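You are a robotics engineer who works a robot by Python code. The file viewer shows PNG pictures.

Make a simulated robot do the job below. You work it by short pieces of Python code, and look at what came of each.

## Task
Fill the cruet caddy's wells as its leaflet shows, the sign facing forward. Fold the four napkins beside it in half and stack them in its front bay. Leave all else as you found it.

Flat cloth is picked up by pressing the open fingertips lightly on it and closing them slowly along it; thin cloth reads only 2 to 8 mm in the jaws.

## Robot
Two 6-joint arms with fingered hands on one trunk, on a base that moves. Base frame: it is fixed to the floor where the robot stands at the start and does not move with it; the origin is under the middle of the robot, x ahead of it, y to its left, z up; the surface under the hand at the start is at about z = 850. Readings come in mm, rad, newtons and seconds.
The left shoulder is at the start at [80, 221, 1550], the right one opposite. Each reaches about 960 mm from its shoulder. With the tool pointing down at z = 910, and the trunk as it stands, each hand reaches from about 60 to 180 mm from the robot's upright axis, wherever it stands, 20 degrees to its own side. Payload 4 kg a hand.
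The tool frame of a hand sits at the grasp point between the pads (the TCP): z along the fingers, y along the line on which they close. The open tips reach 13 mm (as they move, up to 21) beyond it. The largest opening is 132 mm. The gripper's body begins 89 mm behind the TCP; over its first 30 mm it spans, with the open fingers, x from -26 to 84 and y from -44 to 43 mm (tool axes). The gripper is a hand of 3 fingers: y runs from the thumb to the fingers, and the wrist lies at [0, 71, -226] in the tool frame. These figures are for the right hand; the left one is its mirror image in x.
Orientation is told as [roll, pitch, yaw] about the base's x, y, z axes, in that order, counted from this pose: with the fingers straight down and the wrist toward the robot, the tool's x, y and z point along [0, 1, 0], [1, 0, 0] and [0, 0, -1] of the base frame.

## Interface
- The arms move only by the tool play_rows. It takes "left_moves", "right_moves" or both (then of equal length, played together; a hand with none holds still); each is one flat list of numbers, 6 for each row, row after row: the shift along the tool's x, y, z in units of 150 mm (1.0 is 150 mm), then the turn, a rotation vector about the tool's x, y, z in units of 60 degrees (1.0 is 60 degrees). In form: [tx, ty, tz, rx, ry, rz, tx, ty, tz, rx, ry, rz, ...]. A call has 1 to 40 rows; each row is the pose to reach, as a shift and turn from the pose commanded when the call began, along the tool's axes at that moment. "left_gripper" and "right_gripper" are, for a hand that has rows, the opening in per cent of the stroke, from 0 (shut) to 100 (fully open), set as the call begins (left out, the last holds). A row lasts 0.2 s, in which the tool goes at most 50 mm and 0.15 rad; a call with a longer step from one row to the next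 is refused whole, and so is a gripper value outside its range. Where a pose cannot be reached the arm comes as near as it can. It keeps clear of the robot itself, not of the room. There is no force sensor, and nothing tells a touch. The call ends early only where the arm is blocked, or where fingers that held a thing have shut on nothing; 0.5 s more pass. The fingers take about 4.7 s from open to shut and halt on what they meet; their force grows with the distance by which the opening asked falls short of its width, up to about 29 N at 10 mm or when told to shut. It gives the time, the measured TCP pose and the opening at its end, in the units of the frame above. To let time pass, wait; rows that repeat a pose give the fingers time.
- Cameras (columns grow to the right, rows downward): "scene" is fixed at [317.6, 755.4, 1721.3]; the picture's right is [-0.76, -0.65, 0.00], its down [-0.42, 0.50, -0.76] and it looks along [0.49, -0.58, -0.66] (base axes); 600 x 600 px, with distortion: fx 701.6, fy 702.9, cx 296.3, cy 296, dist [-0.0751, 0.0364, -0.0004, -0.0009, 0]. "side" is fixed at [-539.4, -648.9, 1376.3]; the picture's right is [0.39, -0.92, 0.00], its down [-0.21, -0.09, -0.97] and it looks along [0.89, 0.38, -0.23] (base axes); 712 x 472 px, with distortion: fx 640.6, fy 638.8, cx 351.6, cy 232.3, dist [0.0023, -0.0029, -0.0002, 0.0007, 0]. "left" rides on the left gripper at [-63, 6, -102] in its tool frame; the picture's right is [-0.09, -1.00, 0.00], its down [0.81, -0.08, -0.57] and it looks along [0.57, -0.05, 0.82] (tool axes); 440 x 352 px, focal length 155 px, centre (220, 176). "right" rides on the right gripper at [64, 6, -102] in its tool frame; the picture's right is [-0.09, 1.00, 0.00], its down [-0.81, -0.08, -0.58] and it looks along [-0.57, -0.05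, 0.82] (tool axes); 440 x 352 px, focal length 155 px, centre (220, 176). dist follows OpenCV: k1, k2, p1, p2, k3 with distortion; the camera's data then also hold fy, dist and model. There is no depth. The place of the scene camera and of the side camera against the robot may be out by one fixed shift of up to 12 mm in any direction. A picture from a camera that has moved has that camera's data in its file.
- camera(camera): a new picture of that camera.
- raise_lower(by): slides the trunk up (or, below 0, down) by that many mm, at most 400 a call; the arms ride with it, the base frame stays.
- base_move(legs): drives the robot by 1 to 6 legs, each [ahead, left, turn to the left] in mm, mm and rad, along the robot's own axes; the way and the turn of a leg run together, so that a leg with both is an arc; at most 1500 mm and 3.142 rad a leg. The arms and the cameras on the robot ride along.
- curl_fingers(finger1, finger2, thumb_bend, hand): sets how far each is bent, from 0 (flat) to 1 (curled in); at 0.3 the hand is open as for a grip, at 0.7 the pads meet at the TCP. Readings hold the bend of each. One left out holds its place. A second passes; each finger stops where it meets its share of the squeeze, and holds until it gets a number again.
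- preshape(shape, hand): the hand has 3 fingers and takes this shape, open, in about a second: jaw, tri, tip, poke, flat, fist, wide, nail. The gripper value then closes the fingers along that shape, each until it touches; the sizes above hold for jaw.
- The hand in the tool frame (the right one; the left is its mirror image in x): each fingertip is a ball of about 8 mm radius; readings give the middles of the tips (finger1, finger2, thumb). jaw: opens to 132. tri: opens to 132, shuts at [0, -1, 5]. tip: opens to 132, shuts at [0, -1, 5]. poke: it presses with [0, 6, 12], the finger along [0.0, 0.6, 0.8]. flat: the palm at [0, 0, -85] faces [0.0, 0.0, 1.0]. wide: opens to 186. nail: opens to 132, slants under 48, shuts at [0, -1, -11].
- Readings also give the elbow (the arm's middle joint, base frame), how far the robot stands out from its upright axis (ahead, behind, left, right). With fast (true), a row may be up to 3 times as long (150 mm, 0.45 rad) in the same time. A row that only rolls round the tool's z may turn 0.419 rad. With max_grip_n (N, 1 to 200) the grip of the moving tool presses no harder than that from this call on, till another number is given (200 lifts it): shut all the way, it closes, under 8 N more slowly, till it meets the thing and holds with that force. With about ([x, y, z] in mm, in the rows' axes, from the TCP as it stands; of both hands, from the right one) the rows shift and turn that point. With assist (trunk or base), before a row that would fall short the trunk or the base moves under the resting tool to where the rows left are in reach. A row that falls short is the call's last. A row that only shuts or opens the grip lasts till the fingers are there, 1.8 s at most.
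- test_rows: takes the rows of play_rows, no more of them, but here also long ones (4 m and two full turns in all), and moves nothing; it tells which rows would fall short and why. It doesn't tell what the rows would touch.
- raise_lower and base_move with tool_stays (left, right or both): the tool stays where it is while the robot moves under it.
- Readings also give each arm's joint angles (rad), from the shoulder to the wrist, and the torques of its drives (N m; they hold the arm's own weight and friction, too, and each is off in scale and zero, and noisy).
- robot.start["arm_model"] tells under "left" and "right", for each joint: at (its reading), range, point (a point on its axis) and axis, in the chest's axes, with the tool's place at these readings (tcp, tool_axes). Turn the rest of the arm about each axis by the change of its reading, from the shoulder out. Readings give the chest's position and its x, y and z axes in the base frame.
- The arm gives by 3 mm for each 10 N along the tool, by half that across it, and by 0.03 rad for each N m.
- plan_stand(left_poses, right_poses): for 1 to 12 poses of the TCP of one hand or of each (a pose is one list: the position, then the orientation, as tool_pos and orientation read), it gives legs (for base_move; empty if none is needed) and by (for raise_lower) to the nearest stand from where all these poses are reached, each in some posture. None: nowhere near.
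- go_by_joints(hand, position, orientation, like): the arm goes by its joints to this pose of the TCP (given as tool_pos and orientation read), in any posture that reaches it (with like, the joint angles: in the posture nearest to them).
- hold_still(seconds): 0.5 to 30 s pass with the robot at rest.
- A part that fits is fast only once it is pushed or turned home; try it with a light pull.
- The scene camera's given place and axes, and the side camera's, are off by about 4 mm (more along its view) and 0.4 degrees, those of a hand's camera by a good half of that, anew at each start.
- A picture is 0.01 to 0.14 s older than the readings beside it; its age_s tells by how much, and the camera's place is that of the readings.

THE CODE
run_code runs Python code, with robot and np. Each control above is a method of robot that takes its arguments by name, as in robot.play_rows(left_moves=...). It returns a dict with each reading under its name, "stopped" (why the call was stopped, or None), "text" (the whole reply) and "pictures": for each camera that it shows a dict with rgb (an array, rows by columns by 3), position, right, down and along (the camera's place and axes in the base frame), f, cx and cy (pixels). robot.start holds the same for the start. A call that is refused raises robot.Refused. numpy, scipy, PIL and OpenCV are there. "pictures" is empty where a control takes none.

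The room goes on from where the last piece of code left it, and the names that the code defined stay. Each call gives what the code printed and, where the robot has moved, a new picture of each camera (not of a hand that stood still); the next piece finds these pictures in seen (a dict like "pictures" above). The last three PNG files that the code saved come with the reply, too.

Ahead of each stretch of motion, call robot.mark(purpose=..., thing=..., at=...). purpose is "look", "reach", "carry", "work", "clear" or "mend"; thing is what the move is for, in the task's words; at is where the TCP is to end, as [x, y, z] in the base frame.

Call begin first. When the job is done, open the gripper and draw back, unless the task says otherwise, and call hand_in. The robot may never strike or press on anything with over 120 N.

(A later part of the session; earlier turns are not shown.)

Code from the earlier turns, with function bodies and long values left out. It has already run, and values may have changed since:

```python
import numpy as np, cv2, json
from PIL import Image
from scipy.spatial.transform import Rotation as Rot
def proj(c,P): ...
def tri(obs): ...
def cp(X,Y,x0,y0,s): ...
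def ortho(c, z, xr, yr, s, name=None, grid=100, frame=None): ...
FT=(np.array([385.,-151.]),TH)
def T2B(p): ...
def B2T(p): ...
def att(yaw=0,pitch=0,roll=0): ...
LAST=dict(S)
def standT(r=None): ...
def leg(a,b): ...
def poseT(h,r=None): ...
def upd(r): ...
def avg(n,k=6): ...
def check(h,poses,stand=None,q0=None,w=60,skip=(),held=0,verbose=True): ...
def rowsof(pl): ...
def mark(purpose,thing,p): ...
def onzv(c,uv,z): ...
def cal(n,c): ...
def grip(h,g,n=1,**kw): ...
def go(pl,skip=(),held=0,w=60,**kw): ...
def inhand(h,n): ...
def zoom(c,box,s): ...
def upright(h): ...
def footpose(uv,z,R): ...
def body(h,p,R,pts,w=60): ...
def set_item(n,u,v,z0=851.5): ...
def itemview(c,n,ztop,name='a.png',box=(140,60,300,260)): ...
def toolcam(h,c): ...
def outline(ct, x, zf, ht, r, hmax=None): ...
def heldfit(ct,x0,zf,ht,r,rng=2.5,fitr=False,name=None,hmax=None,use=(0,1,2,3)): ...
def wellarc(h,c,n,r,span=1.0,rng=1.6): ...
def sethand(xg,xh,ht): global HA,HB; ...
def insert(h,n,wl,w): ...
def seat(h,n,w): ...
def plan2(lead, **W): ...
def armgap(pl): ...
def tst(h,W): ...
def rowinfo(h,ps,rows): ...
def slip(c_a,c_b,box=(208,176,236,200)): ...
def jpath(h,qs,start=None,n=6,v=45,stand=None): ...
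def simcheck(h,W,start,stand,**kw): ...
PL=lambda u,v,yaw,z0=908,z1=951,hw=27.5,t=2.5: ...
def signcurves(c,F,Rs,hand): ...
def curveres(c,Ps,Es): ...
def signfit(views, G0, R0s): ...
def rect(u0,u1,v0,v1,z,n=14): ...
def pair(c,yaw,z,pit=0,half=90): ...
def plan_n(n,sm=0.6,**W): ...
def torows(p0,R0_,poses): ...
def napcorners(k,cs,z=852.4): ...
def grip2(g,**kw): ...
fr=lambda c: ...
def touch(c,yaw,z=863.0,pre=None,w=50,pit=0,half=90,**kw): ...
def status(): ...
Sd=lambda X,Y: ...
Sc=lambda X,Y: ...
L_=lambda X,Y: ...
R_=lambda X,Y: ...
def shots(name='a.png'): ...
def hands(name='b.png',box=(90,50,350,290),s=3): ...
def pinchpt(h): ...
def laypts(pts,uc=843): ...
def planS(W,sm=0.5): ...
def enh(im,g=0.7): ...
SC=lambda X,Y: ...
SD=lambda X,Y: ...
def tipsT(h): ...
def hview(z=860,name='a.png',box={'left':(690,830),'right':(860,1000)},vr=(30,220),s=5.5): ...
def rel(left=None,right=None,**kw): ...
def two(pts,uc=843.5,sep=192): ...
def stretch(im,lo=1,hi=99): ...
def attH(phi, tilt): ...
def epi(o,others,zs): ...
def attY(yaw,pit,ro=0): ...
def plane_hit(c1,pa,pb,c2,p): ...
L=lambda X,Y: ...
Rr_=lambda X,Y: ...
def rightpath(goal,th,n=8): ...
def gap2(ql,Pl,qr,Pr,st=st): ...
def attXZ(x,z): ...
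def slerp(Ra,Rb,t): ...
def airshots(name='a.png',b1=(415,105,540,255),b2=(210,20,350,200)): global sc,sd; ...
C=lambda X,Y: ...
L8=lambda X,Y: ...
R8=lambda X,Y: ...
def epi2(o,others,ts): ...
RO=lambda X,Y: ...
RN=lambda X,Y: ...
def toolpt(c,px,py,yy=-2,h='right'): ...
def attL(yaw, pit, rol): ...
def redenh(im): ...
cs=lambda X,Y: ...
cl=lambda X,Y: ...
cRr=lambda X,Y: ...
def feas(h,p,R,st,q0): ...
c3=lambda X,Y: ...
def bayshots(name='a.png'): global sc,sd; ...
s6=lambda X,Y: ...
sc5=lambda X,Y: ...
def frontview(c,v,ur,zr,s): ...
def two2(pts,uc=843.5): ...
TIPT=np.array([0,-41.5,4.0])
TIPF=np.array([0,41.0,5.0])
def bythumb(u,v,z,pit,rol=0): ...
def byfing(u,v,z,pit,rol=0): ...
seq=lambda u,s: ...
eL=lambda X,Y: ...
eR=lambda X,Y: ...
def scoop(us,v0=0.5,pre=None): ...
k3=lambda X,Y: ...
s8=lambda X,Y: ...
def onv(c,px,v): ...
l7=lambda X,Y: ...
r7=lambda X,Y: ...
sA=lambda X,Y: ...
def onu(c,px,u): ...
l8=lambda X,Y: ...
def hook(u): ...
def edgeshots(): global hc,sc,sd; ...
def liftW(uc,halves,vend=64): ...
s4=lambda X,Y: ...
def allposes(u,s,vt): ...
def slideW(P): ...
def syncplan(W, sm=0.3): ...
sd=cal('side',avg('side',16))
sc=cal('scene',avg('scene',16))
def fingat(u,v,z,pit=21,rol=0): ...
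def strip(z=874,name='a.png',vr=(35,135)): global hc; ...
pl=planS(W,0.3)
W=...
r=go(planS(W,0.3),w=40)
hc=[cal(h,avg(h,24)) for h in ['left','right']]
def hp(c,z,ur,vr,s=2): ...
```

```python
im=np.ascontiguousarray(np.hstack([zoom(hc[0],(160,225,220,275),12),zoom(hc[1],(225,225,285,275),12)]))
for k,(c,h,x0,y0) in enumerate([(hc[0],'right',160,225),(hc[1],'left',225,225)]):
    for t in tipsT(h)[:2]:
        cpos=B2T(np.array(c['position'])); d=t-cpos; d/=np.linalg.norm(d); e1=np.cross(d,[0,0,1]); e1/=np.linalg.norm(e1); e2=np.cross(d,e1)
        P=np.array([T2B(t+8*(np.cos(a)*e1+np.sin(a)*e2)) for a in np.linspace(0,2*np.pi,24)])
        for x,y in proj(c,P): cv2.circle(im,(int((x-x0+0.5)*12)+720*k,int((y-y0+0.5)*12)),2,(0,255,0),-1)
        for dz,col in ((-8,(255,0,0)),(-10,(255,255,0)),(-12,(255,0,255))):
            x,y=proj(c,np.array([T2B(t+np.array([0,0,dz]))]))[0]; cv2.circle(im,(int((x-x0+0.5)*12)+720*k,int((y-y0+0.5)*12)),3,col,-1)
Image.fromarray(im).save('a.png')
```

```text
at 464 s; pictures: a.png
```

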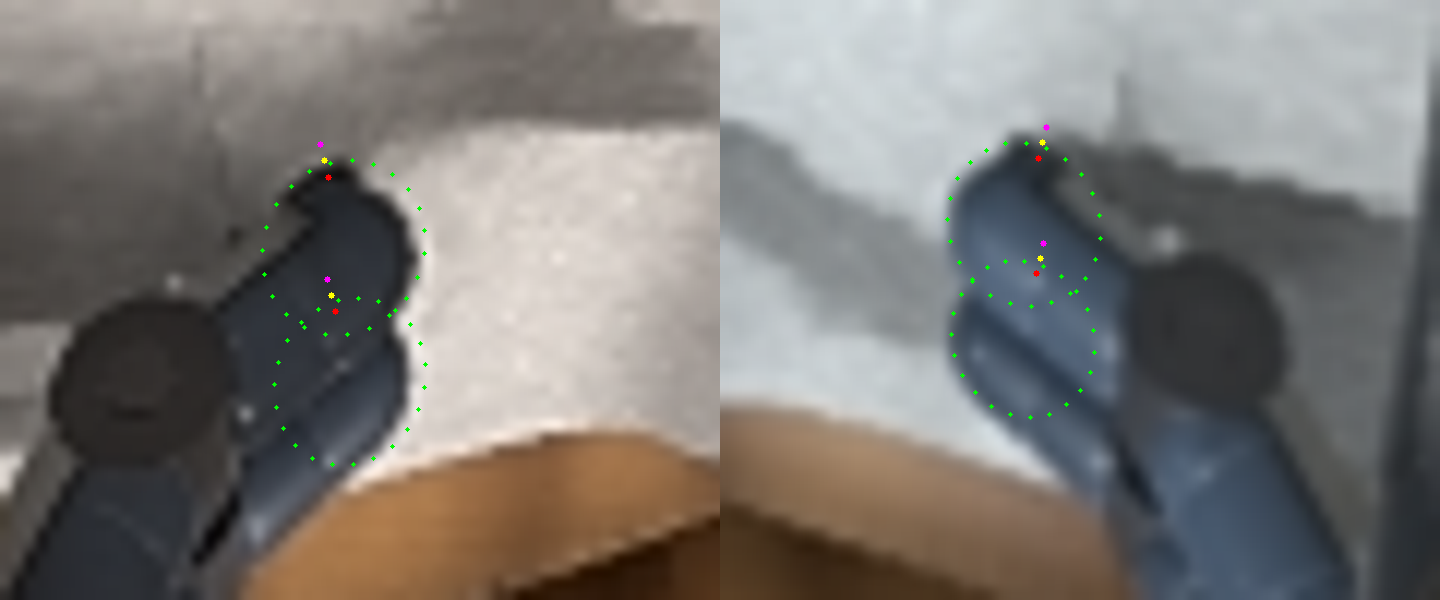

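```python
L=[(0,5,-1.0),(0,7,-2.6),(0,6,-3.2),(0,3,-3.5),(0,0,-3.8),(0,-3,-4.0)]
R_=[(0,5,-1.5),(0,7,-3.8),(0,6,-4.4),(0,3,-4.7),(0,0,-5.0),(0,-3,-5.2)]
r=rel(left=L,right=R_)
print(tipsT('left').round(1),tipsT('right').round(1))
strip(868,'b.png')
```

```text
left [776.  119.5 889.8] w 40.3 tips [[-11.6, 28.5, 5.5], [11.9, 28.2, 5.1], [-0.4, -29.2, 4.4]] tq [ 0.6  4.6 -0.2  7.3 -0.4  0.3 -0.1]
right [904.6 119.1 889.7] w 39.8 tips [[12.6, 28.0, 4.8], [-11.9, 28.3, 5.4], [0.1, -28.6, 4.0]] tq [-0.9  5.9 -1.8  7.9 -0.3  0.3  0.1]
[[764.5  94.9 874.3]
 [788.   95.1 874.8]
 [775.6 148.3 896.3]] [[917.1  94.6 875.3]
 [892.6  94.6 874.6]
 [904.7 147.2 896.1]]
at 466 s; pictures: scene, right, left, side, b.png
```

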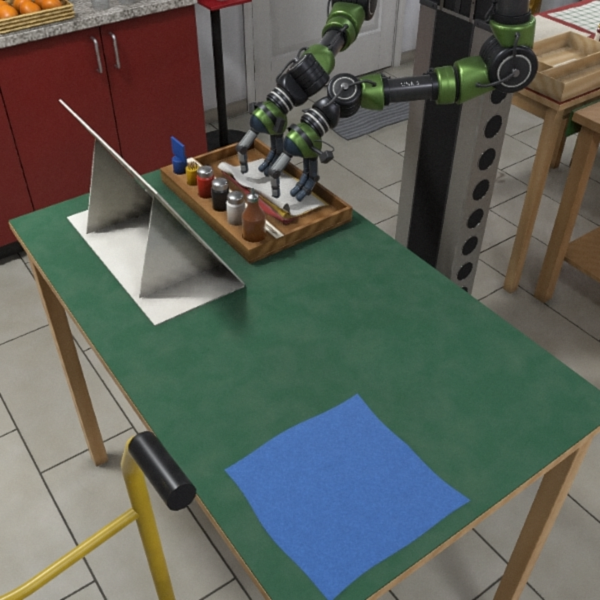

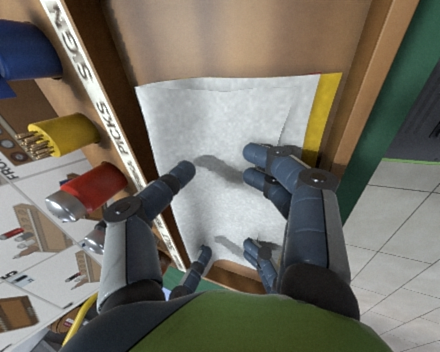

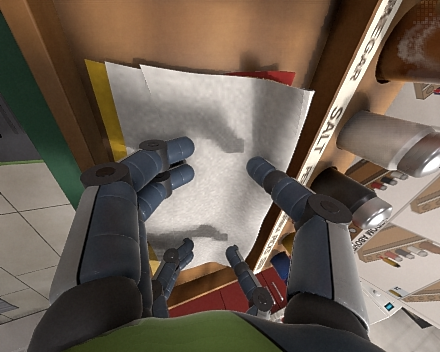

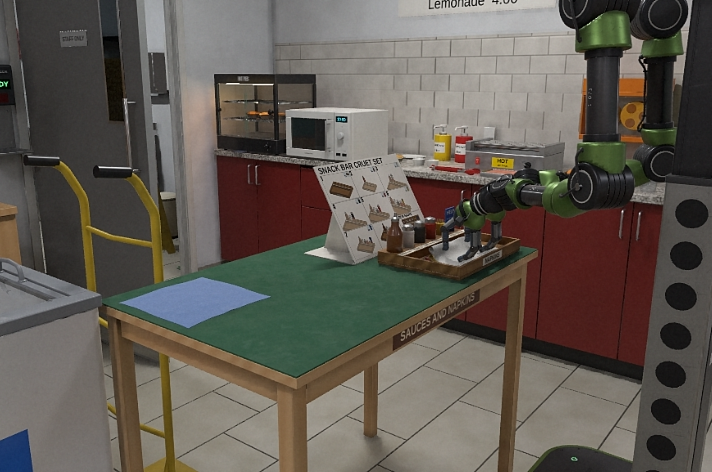

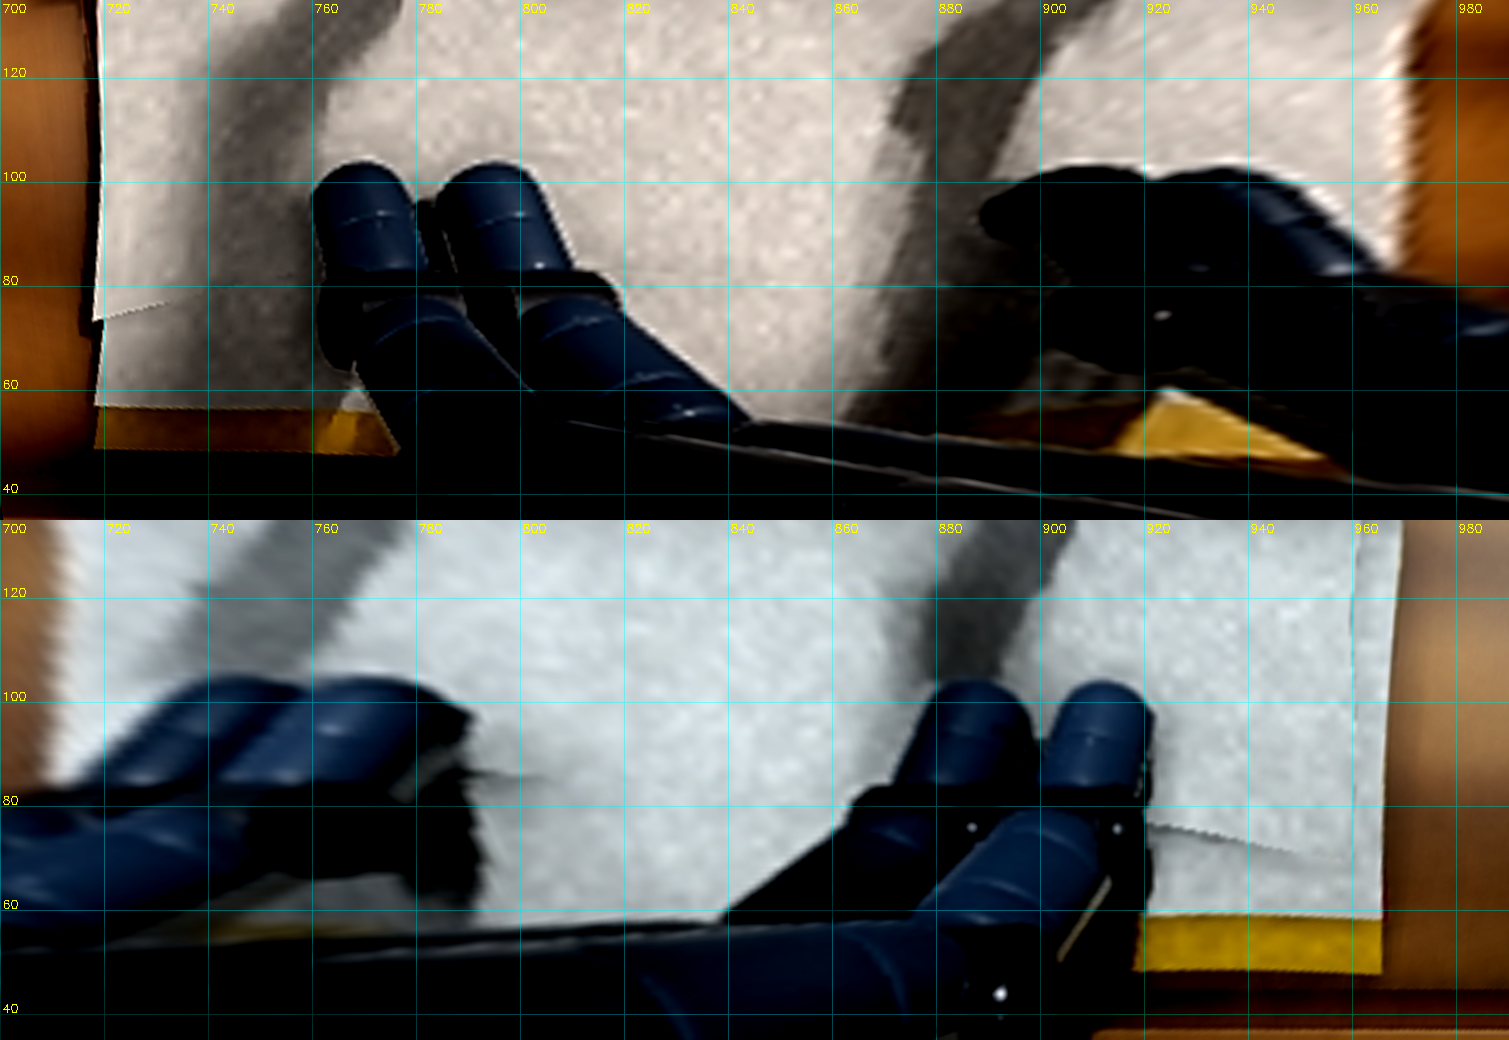

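```python
off=np.array([0,28.2,5.3]); pl={}
for h,D,dz in (('left',19,-0.15),('right',14,0.0)):
    p,R=poseT(h); t=p+R@off; ps=[]
    for f in [0.1,0.27,0.45,0.63,0.8,0.93,1.0]:
        Rk=Rot.from_rotvec([np.radians(-8*f),0,0]).as_matrix()@R
        ps.append((t+np.array([0,-D*f,dz*min(1,3*f)])-Rk@off,Rk))
    pl[h]=ps
mark('work','white napkin',pl['right'][-1][0])
r=go(pl,w=40)
print(tipsT('left').round(1),tipsT('right').round(1),r['left_joint torques'],r['right_joint torques'])
strip(868,'b.png'); bayshots()
```

```text
left {'err': 0.03, 'margin': 0.71, 'leaf': 185.46, 'items': 84.76, 'jump': 0.04} salt q [-0.55 -0.23  0.    1.75 -0.65 -0.78 -2.29] elbow [ 597. -307. 1146.]
right {'err': 0.03, 'margin': 0.7, 'leaf': 184.99, 'items': 84.51, 'jump': 0.04} paprika q [-0.57 -0.2   0.    1.72 -0.64 -0.79 -2.3 ] elbow [1084. -300. 1145.]
left 7 rows; at [776.1 101.6 886.4] err [ 0.  -0.7  0.3] rot [-0.14  0.04 -0.1 ] w 40.1
right 7 rows; at [904.9 107.3 886.2] err [0.3 0.4 0.1] rot [0.21 0.3  0.06] w 39.6
[[764.5  75.1 874.6]
 [788.   75.3 875. ]
 [775.7 131.1 888.8]] [[917.4  81.1 875.2]
 [893.2  82.5 875.5]
 [905.1 136.1 888.7]] [1.05, 5.51, -0.01, 6.84, -0.34, 0.33, -0.13] [0.43, 6.31, -1.31, 7.65, -0.14, 0.14, 0.07]
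at 468 s; pictures: scene, right, left, side, b.png, a.png
```

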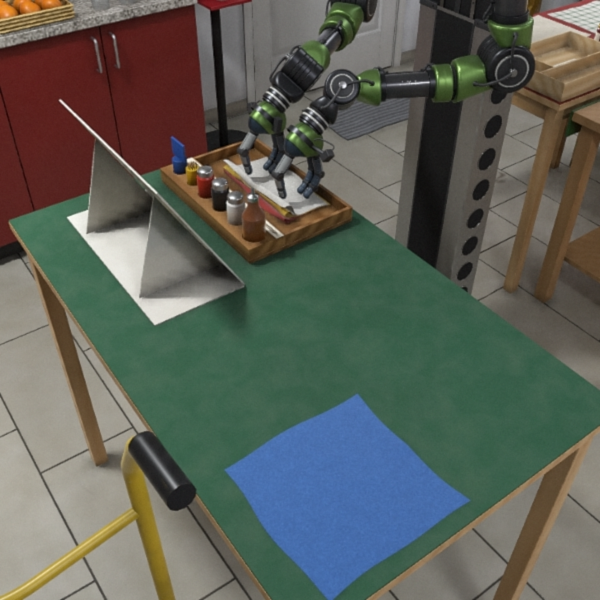

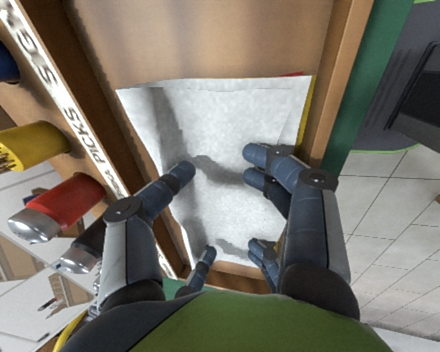

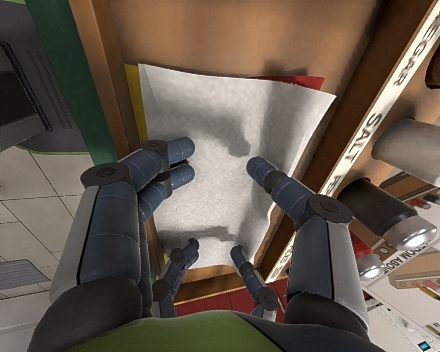

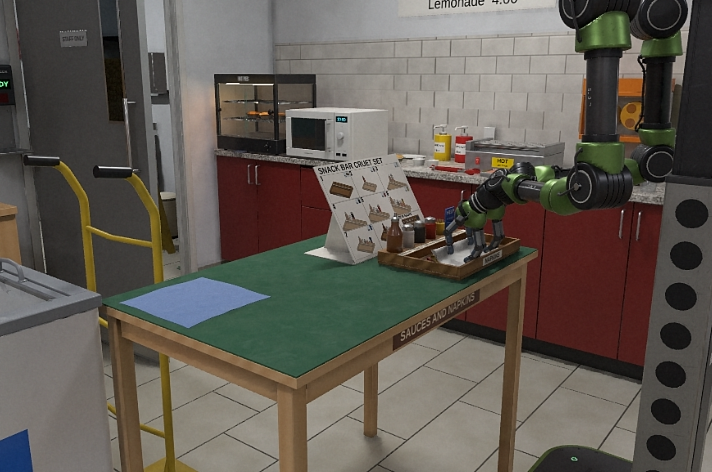

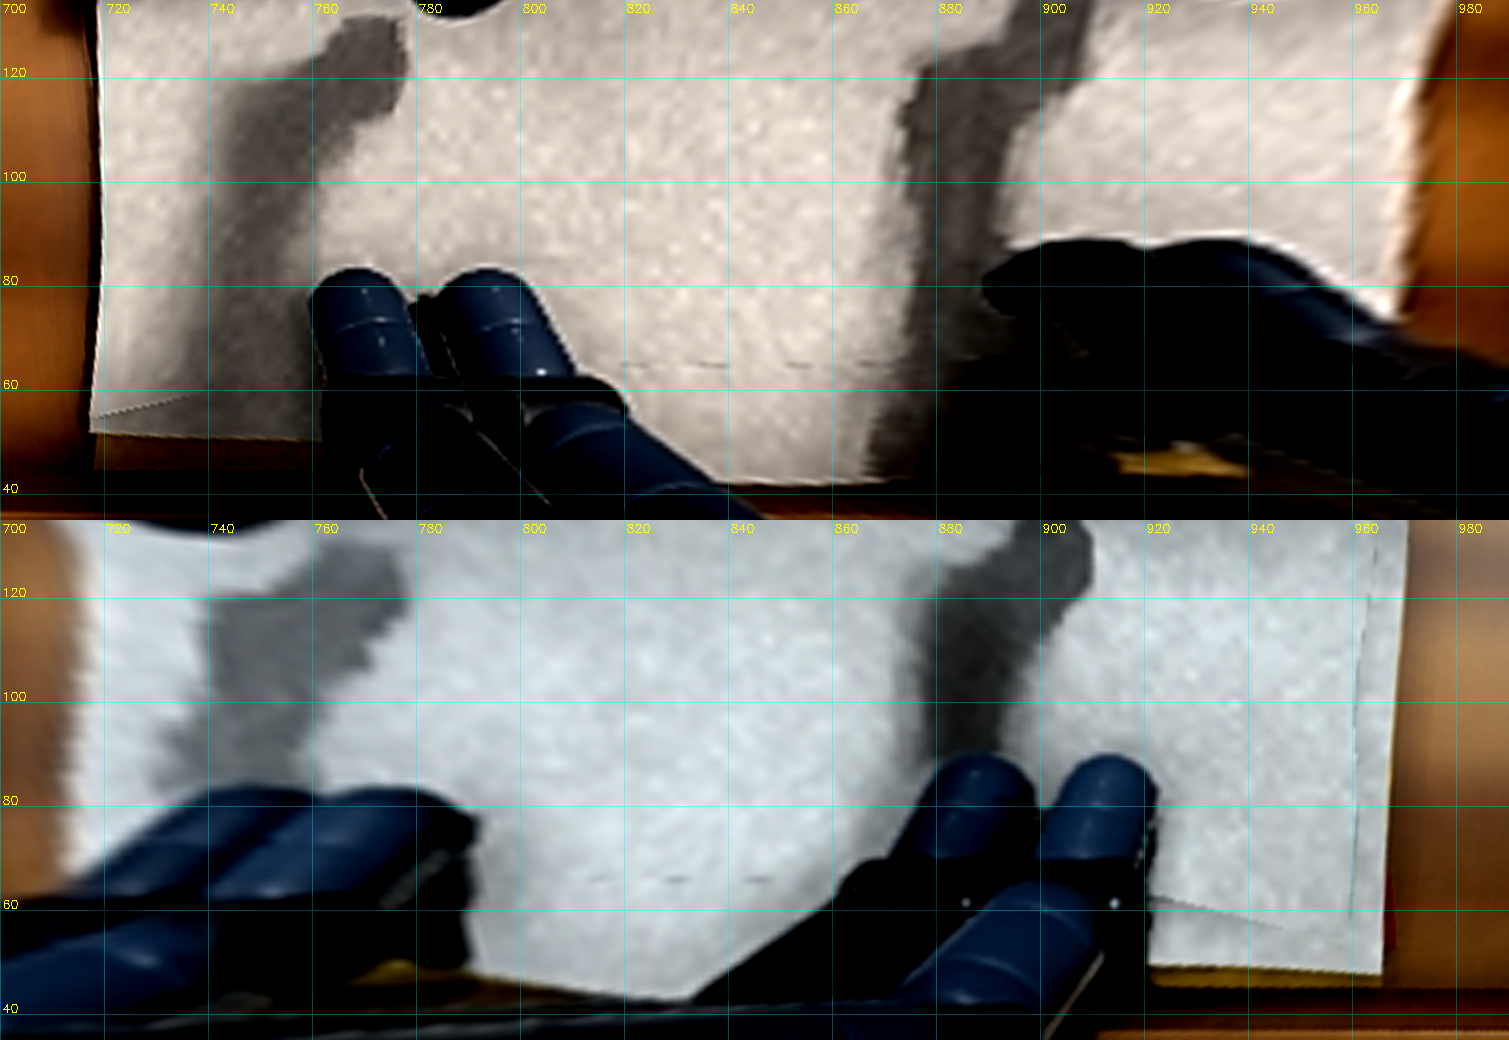

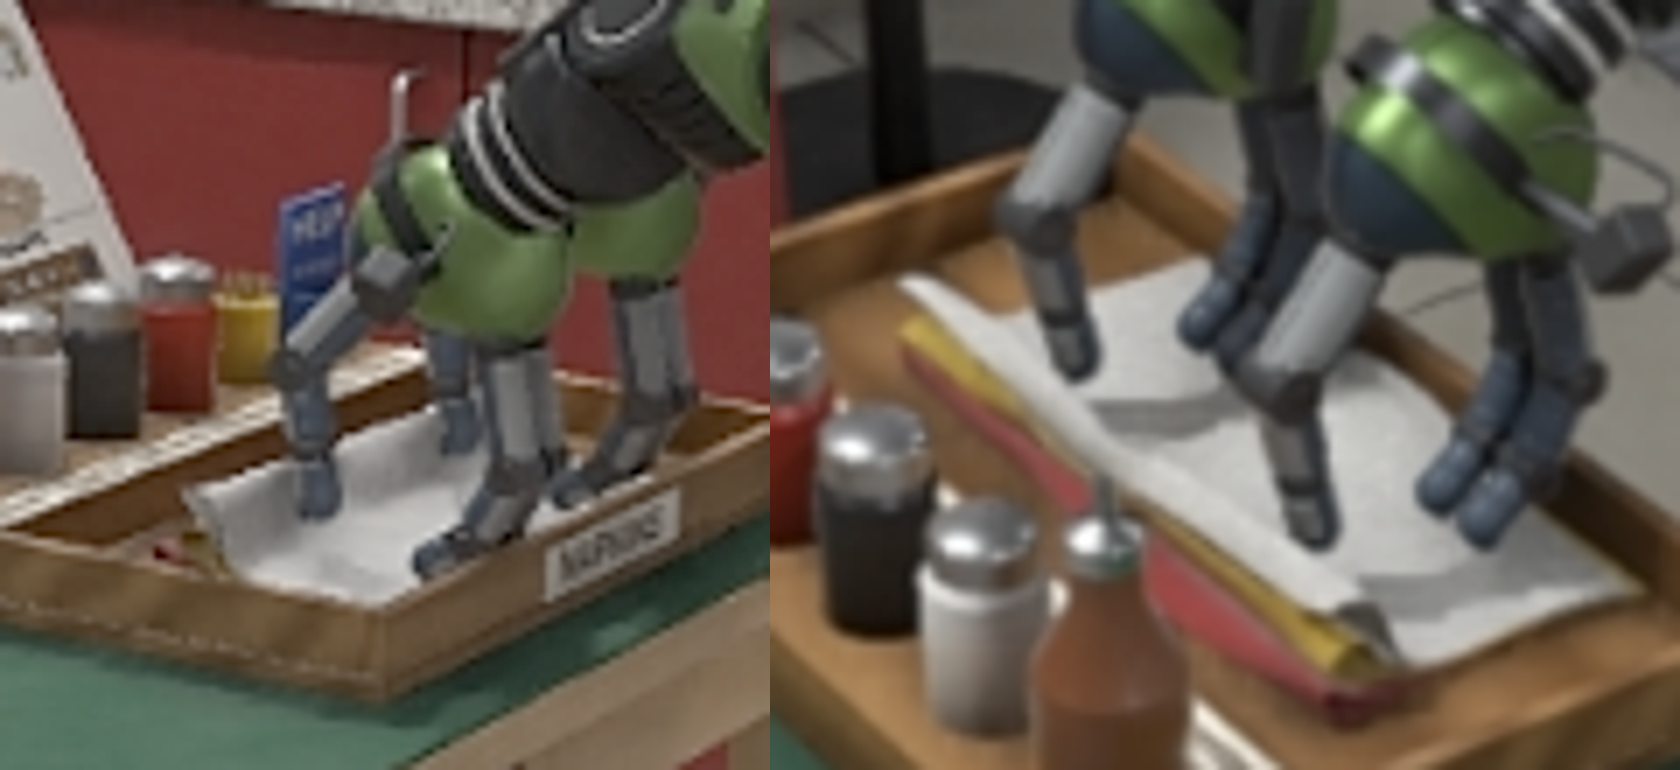

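```python
Image.fromarray(np.hstack([enh(zoom(sd,(420,240,460,275),20),0.7),enh(zoom(sc,(272,195,307,230),20),0.9)])).save('a.png')
for n,a,b in [('white',(190,490),(1345,603)),('yellow',(190,538),(1335,648)),('red',(158,552),(1335,705))]:
    P,r=tri([(sd,*cp(a[0],a[1],405,180,7)),(sc,*cp(b[0]-770,b[1],205,120,7))]); print(n,B2T(P).round(1),r)
```

```text
white [719.3 158.6 901.1] [0.4, 0.4]
yellow [723.5 159.5 881.5] [1.7, 1.7]
red [711.2 168.2 874.6] [1.0, 1.0]
at 468 s; pictures: a.png
```

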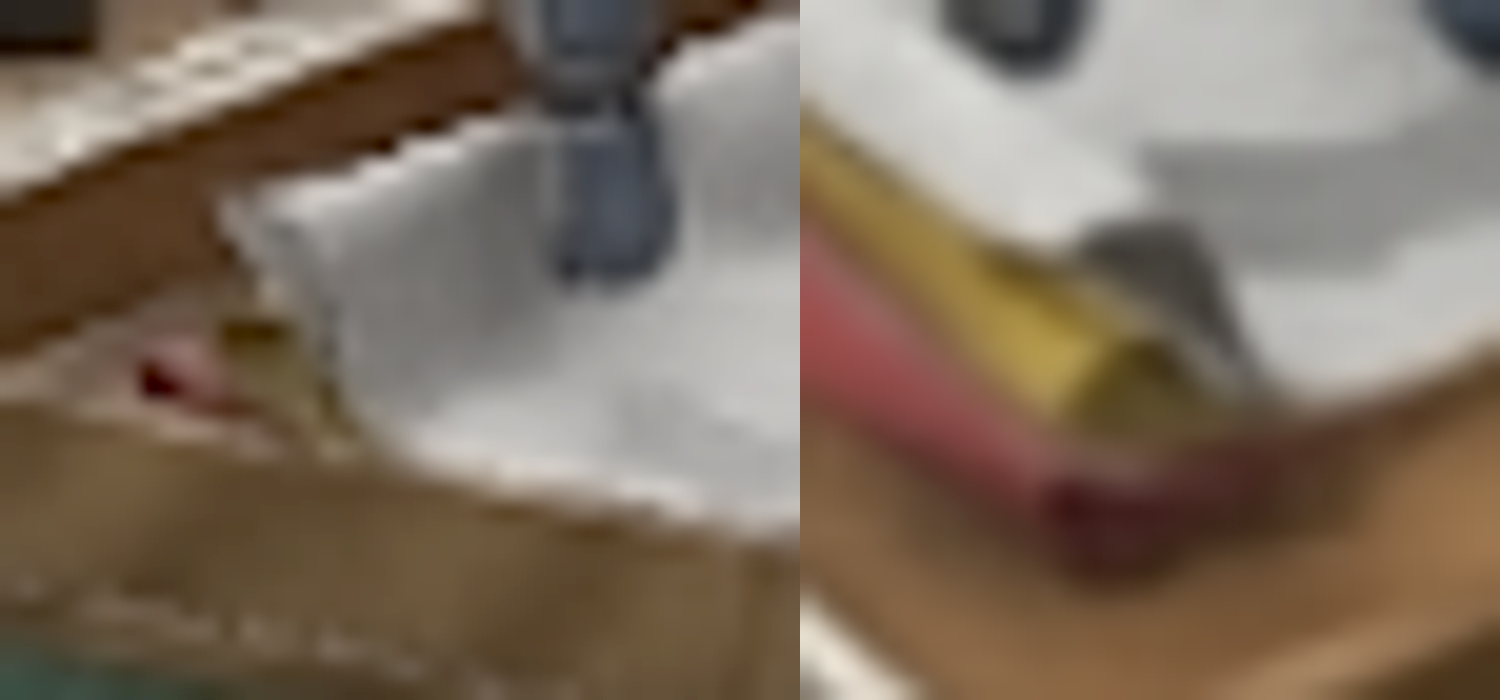

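```python
ds=[(0,0.5,4),(0,2,18),(0,2,45),(0,2,70),(0,2,80)]
mark('clear','white napkin',poseT('right')[0]+np.array(ds[-1]))
r=rel(left=ds,right=ds,left_gripper=50,right_gripper=50)
strip(868,'b.png',(30,130)); bayshots()
print(TIPT,TIPF,standT())
```

```text
left [775.7 103.9 966.1] w 66.1 tips [[-12.3, 41.1, 5.2], [12.2, 41.7, 5.2], [-0.2, -42.4, 3.7]] tq [ 1.1  5.9 -0.2  7.5 -0.4  0.5 -0.1]
right [904.1 109.5 965.9] w 66.3 tips [[11.5, 41.5, 5.5], [-12.6, 41.8, 5.5], [0.6, -42.2, 4.0]] tq [-1.3  6.3 -1.5  8.5 -0.3  0.4 -0.1]
[  0.  -41.5   4. ] [ 0. 41.  5.] (np.float64(843.3524562755816), np.float64(-350.43095538770996), np.float64(89.32287960311169), 1519.5)
at 469 s; pictures: scene, right, left, side, b.png, a.png
```

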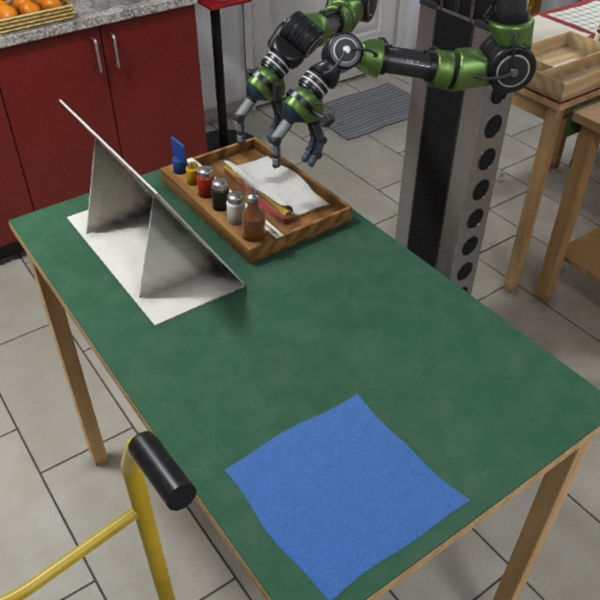

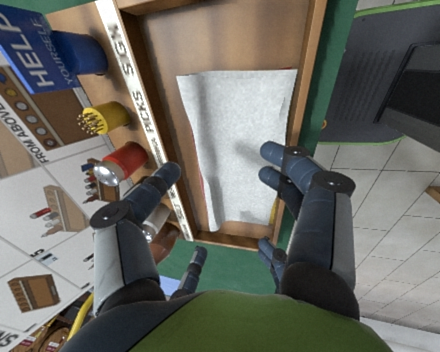

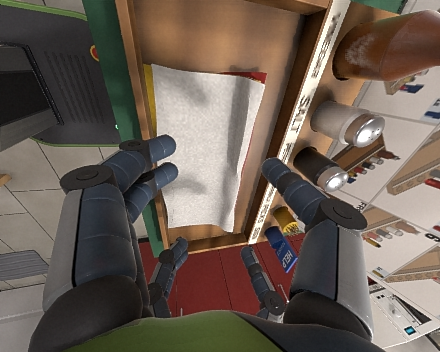

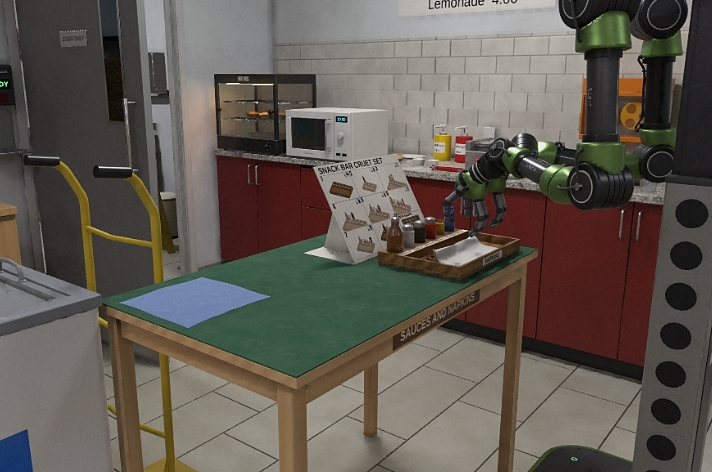

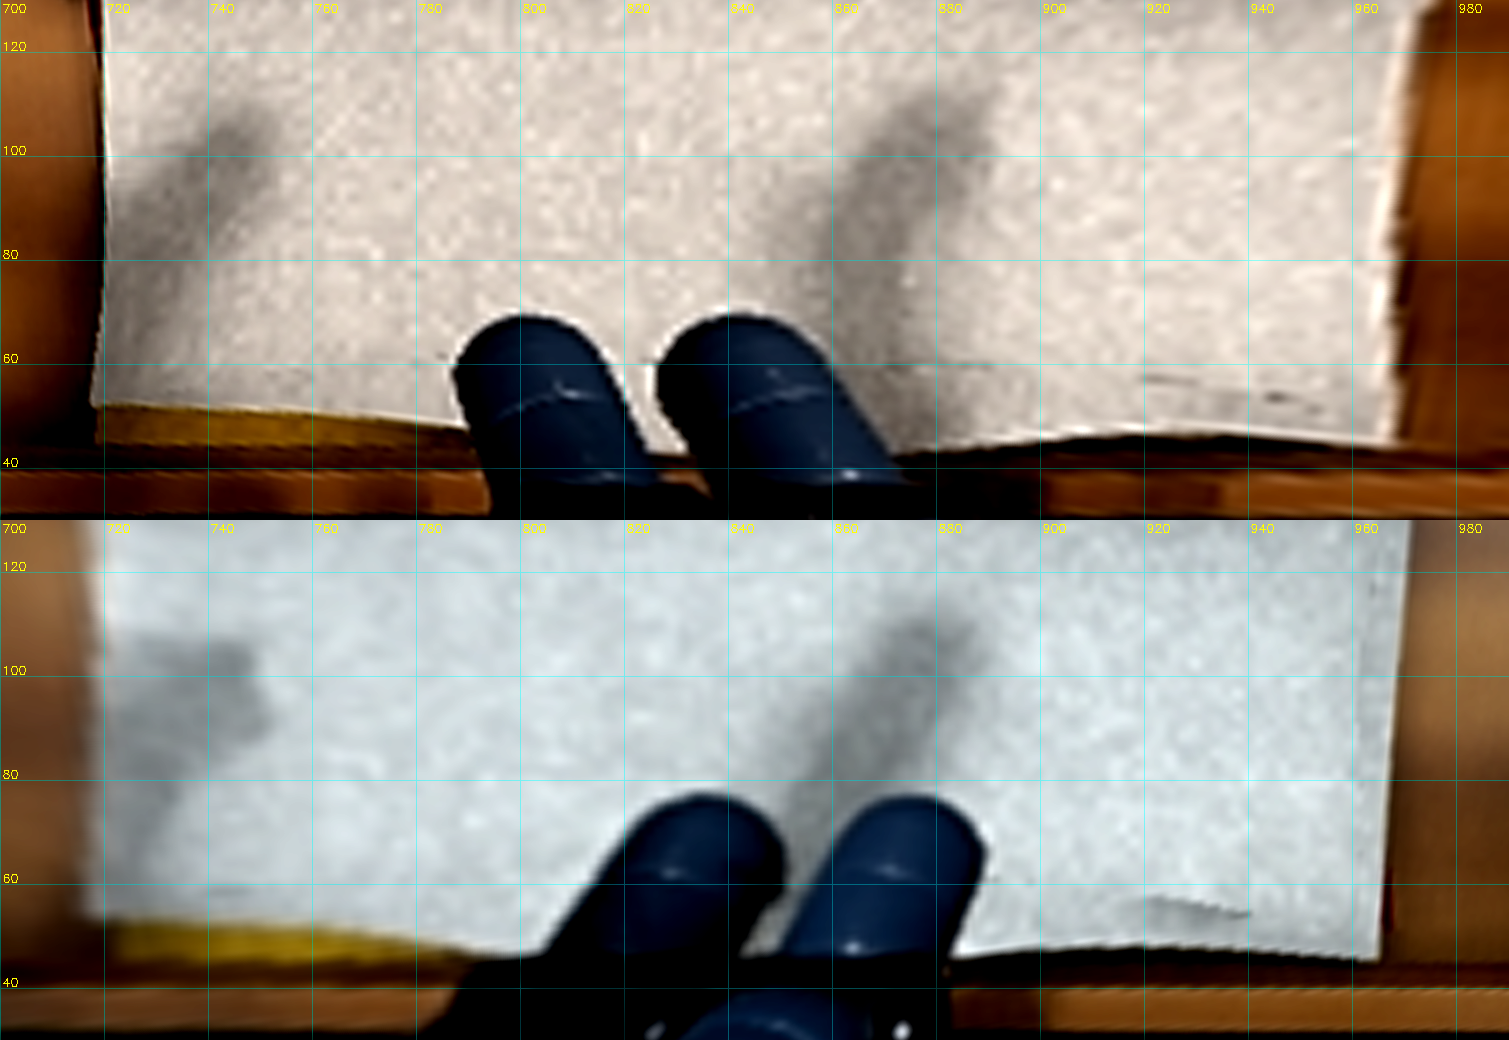

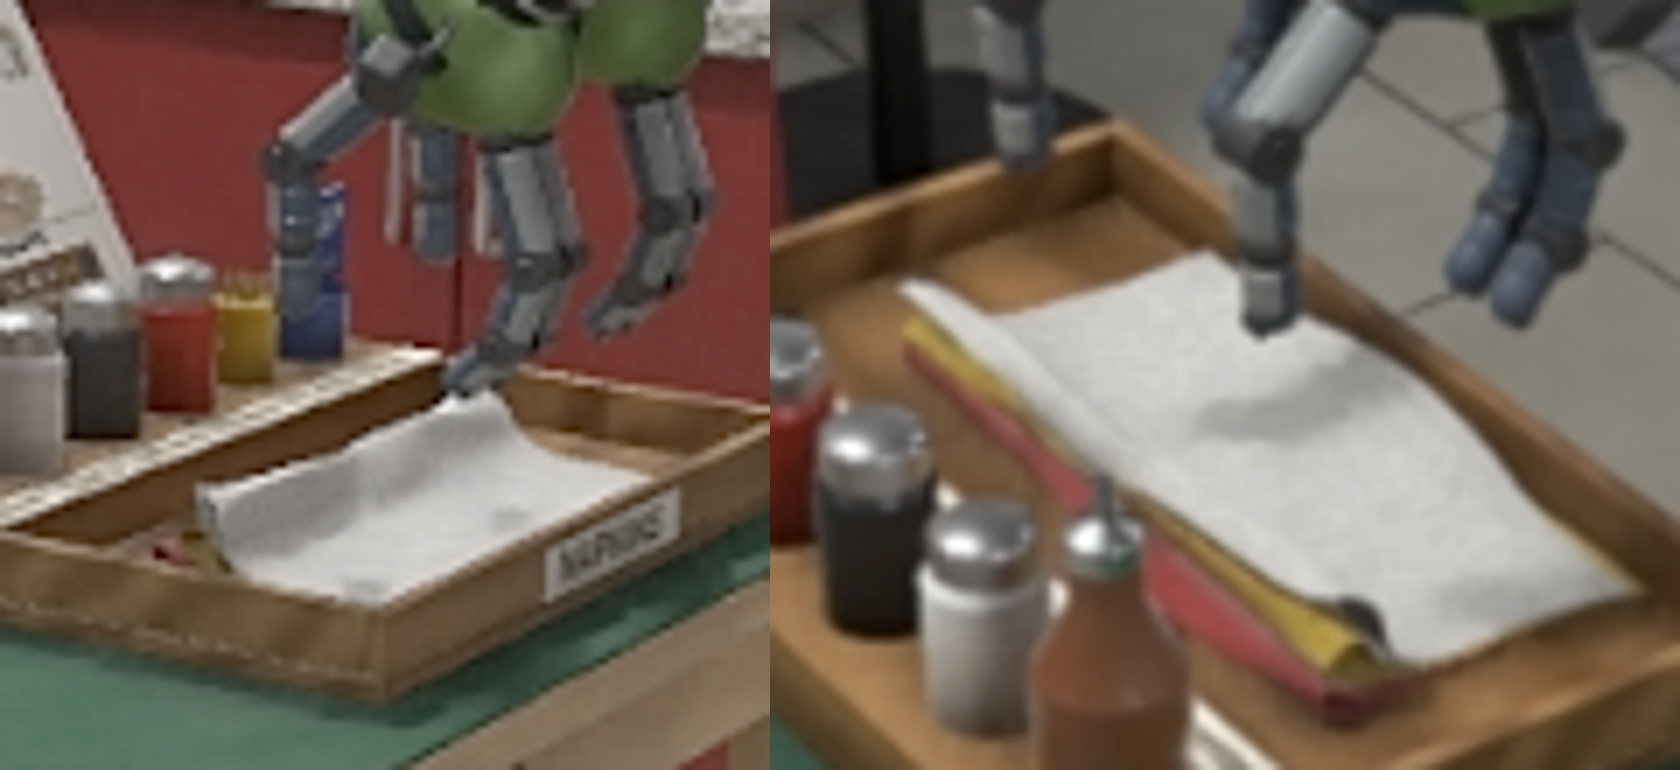

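```python
P={'left':(44,370),'right':(244,372)}
mark('reach','blue napkin',bythumb(*P['right'],882,-4)[0])
upd(robot.base_move(legs=[leg(standT()[:3],(143,-345,90))])); print(standT(),LAST['stopped'])
W={h:[(*bythumb(u,v-60,925,0),42),(*bythumb(u,v,882,-4),26)] for h,(u,v) in P.items()}
r=go(planS(W),w=66)
hview(852.5,'b.png',{'left':(-10,150),'right':(140,300)},(290,450),4.8)
```

```text
(np.float64(145.82280650064834), np.float64(-340.8639451515435), np.float64(89.15099226457244), 1519.5) None
left {'err': 0.02, 'margin': 0.16, 'leaf': 507.54, 'items': 565.31, 'jump': 0.16} vinegar q [-0.2   0.49  0.    0.93 -0.18 -0.81 -2.84] elbow [ -28.  -51. 1207.]
right {'err': 0.02, 'margin': 0.17, 'leaf': 280.83, 'items': 342.29, 'jump': 0.16} vinegar q [-0.24  0.53  0.    0.87 -0.19 -0.79 -2.82] elbow [ 318.  -46. 1215.]
left 9 rows; at [ 42.5 328.  888.9] err [-1.5 -0.9  0. ] rot [ 0.1  -0.   -0.01] w 66.1
right 9 rows; at [242.9 330.3 888.8] err [-1.1 -0.6 -0.1] rot [-0.13 -0.23  0.12] w 66.1
left [[30.2, 286.7, 886.5], [54.7, 286.1, 886.5], [42.3, 370.1, 882.3]]
right [[254.5, 288.5, 886.3], [231.1, 288.9, 887.7], [243.4, 372.1, 881.8]]
at 476 s; pictures: scene, right, left, side, b.png
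```

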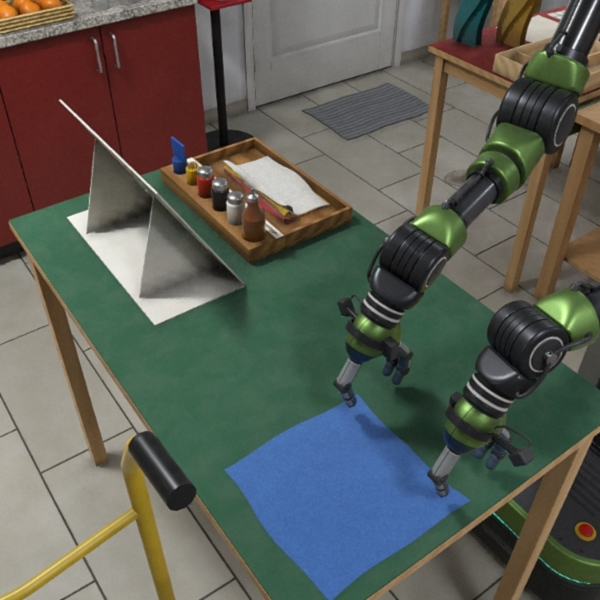

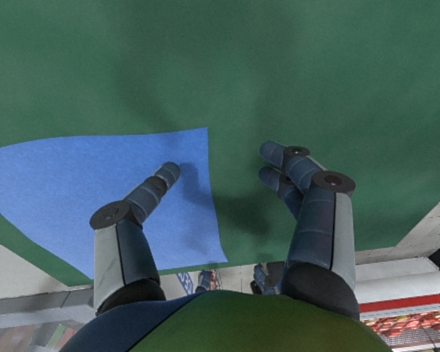

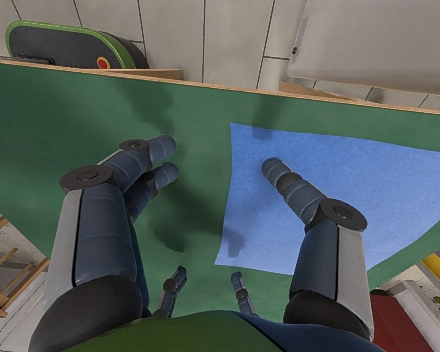

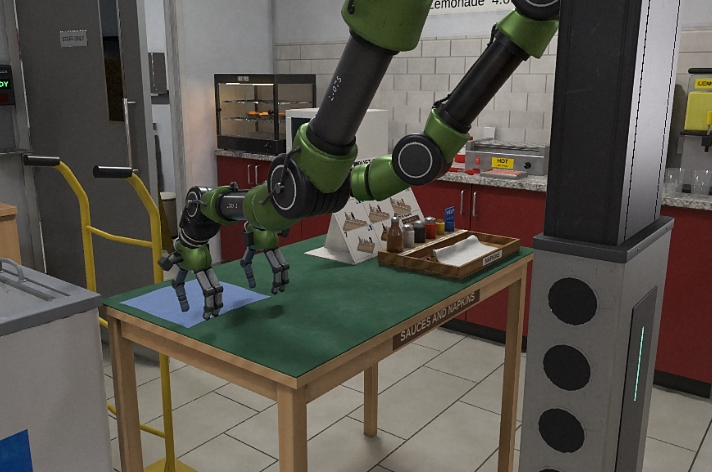

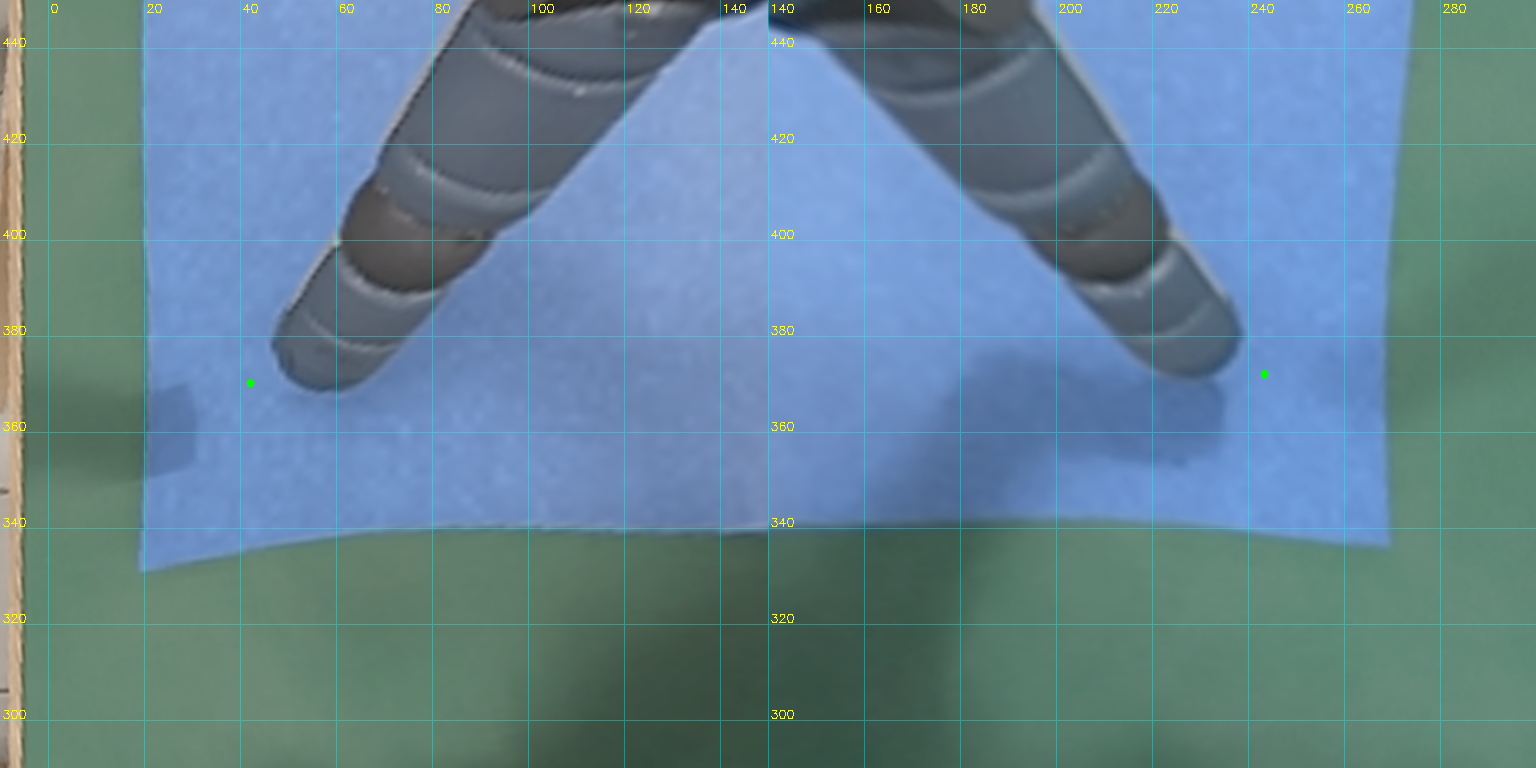

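```python
sd=cal('side',avg('side',8))
im=np.ascontiguousarray(enh(zoom(sd,(250,350,370,440),10),0.8))
def dot(P,col):
    x,y=proj(sd,np.array([T2B(np.array(P,float))]))[0]; cv2.circle(im,(int((x-250+0.5)*10),int((y-350+0.5)*10)),4,col,-1)
for P in [(0,2,851.5),(0,2,826),(100,2,826)]: dot(P,(255,0,0))
for v in (15,25):
    for u in (v-2,v+48): dot((u,v,760),(0,255,0) if v==15 else (0,0,255))
Image.fromarray(im).save('a.png')
```

```text
at 476 s; pictures: a.png
```

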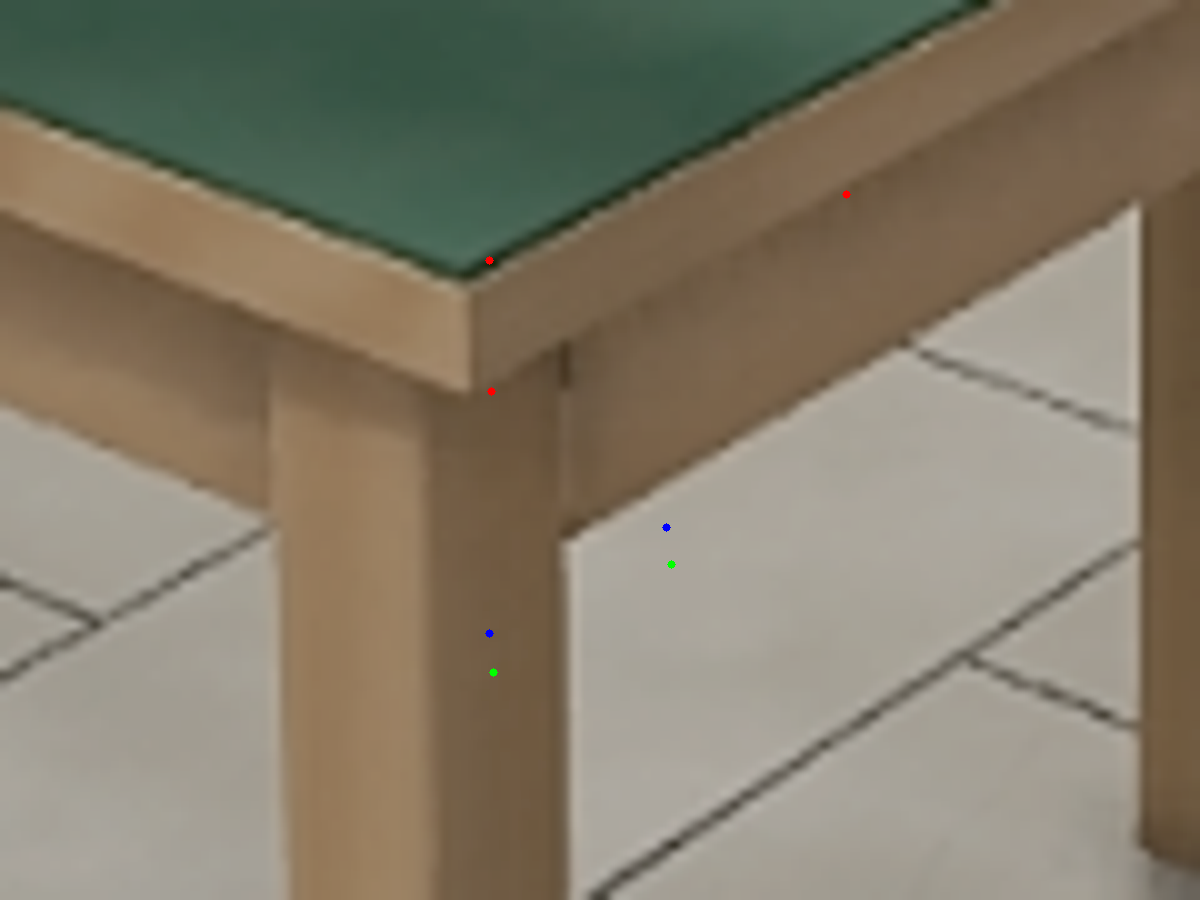

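```python
c=cal('left',avg('left',10))
im=np.ascontiguousarray(enh(zoom(c,(0,40,200,100),7),0.8))
for v,col in ((2,(255,0,0)),(15,(0,255,0)),(25,(0,0,255)),(65,(255,0,255))):
    for z in (820,700,500,250,0):
        x,y=proj(c,np.array([T2B(np.array([15,v,z],float))]))[0]; cv2.circle(im,(int((x+0.5)*7),int((y-40+0.5)*7)),3,col,-1)
Image.fromarray(im).save('a.png'); print(B2T(np.array(c['position'])))
for X,Y in [(435,600),(565,600),(280,600)]:
    print([onv(sd,cp(X,Y,250,350,10),v).round(1).tolist() for v in (15,25,35)])
print(onzv(sd,np.array([cp(470,280,250,350,10)]),851.5))
```

```text
[-18.75 327.97 989.25]
[[-1.8, 15.0, 781.2], [8.8, 25.0, 773.1], [19.4, 35.0, 764.9]]
[[33.1, 15.0, 765.7], [44.2, 25.0, 757.4], [55.3, 35.0, 749.0]]
[[-41.1, 15.0, 798.7], [-31.1, 25.0, 790.8], [-21.0, 35.0, 782.9]]
[[-7.64 -0.66]]
at 476 s; pictures: a.png
```

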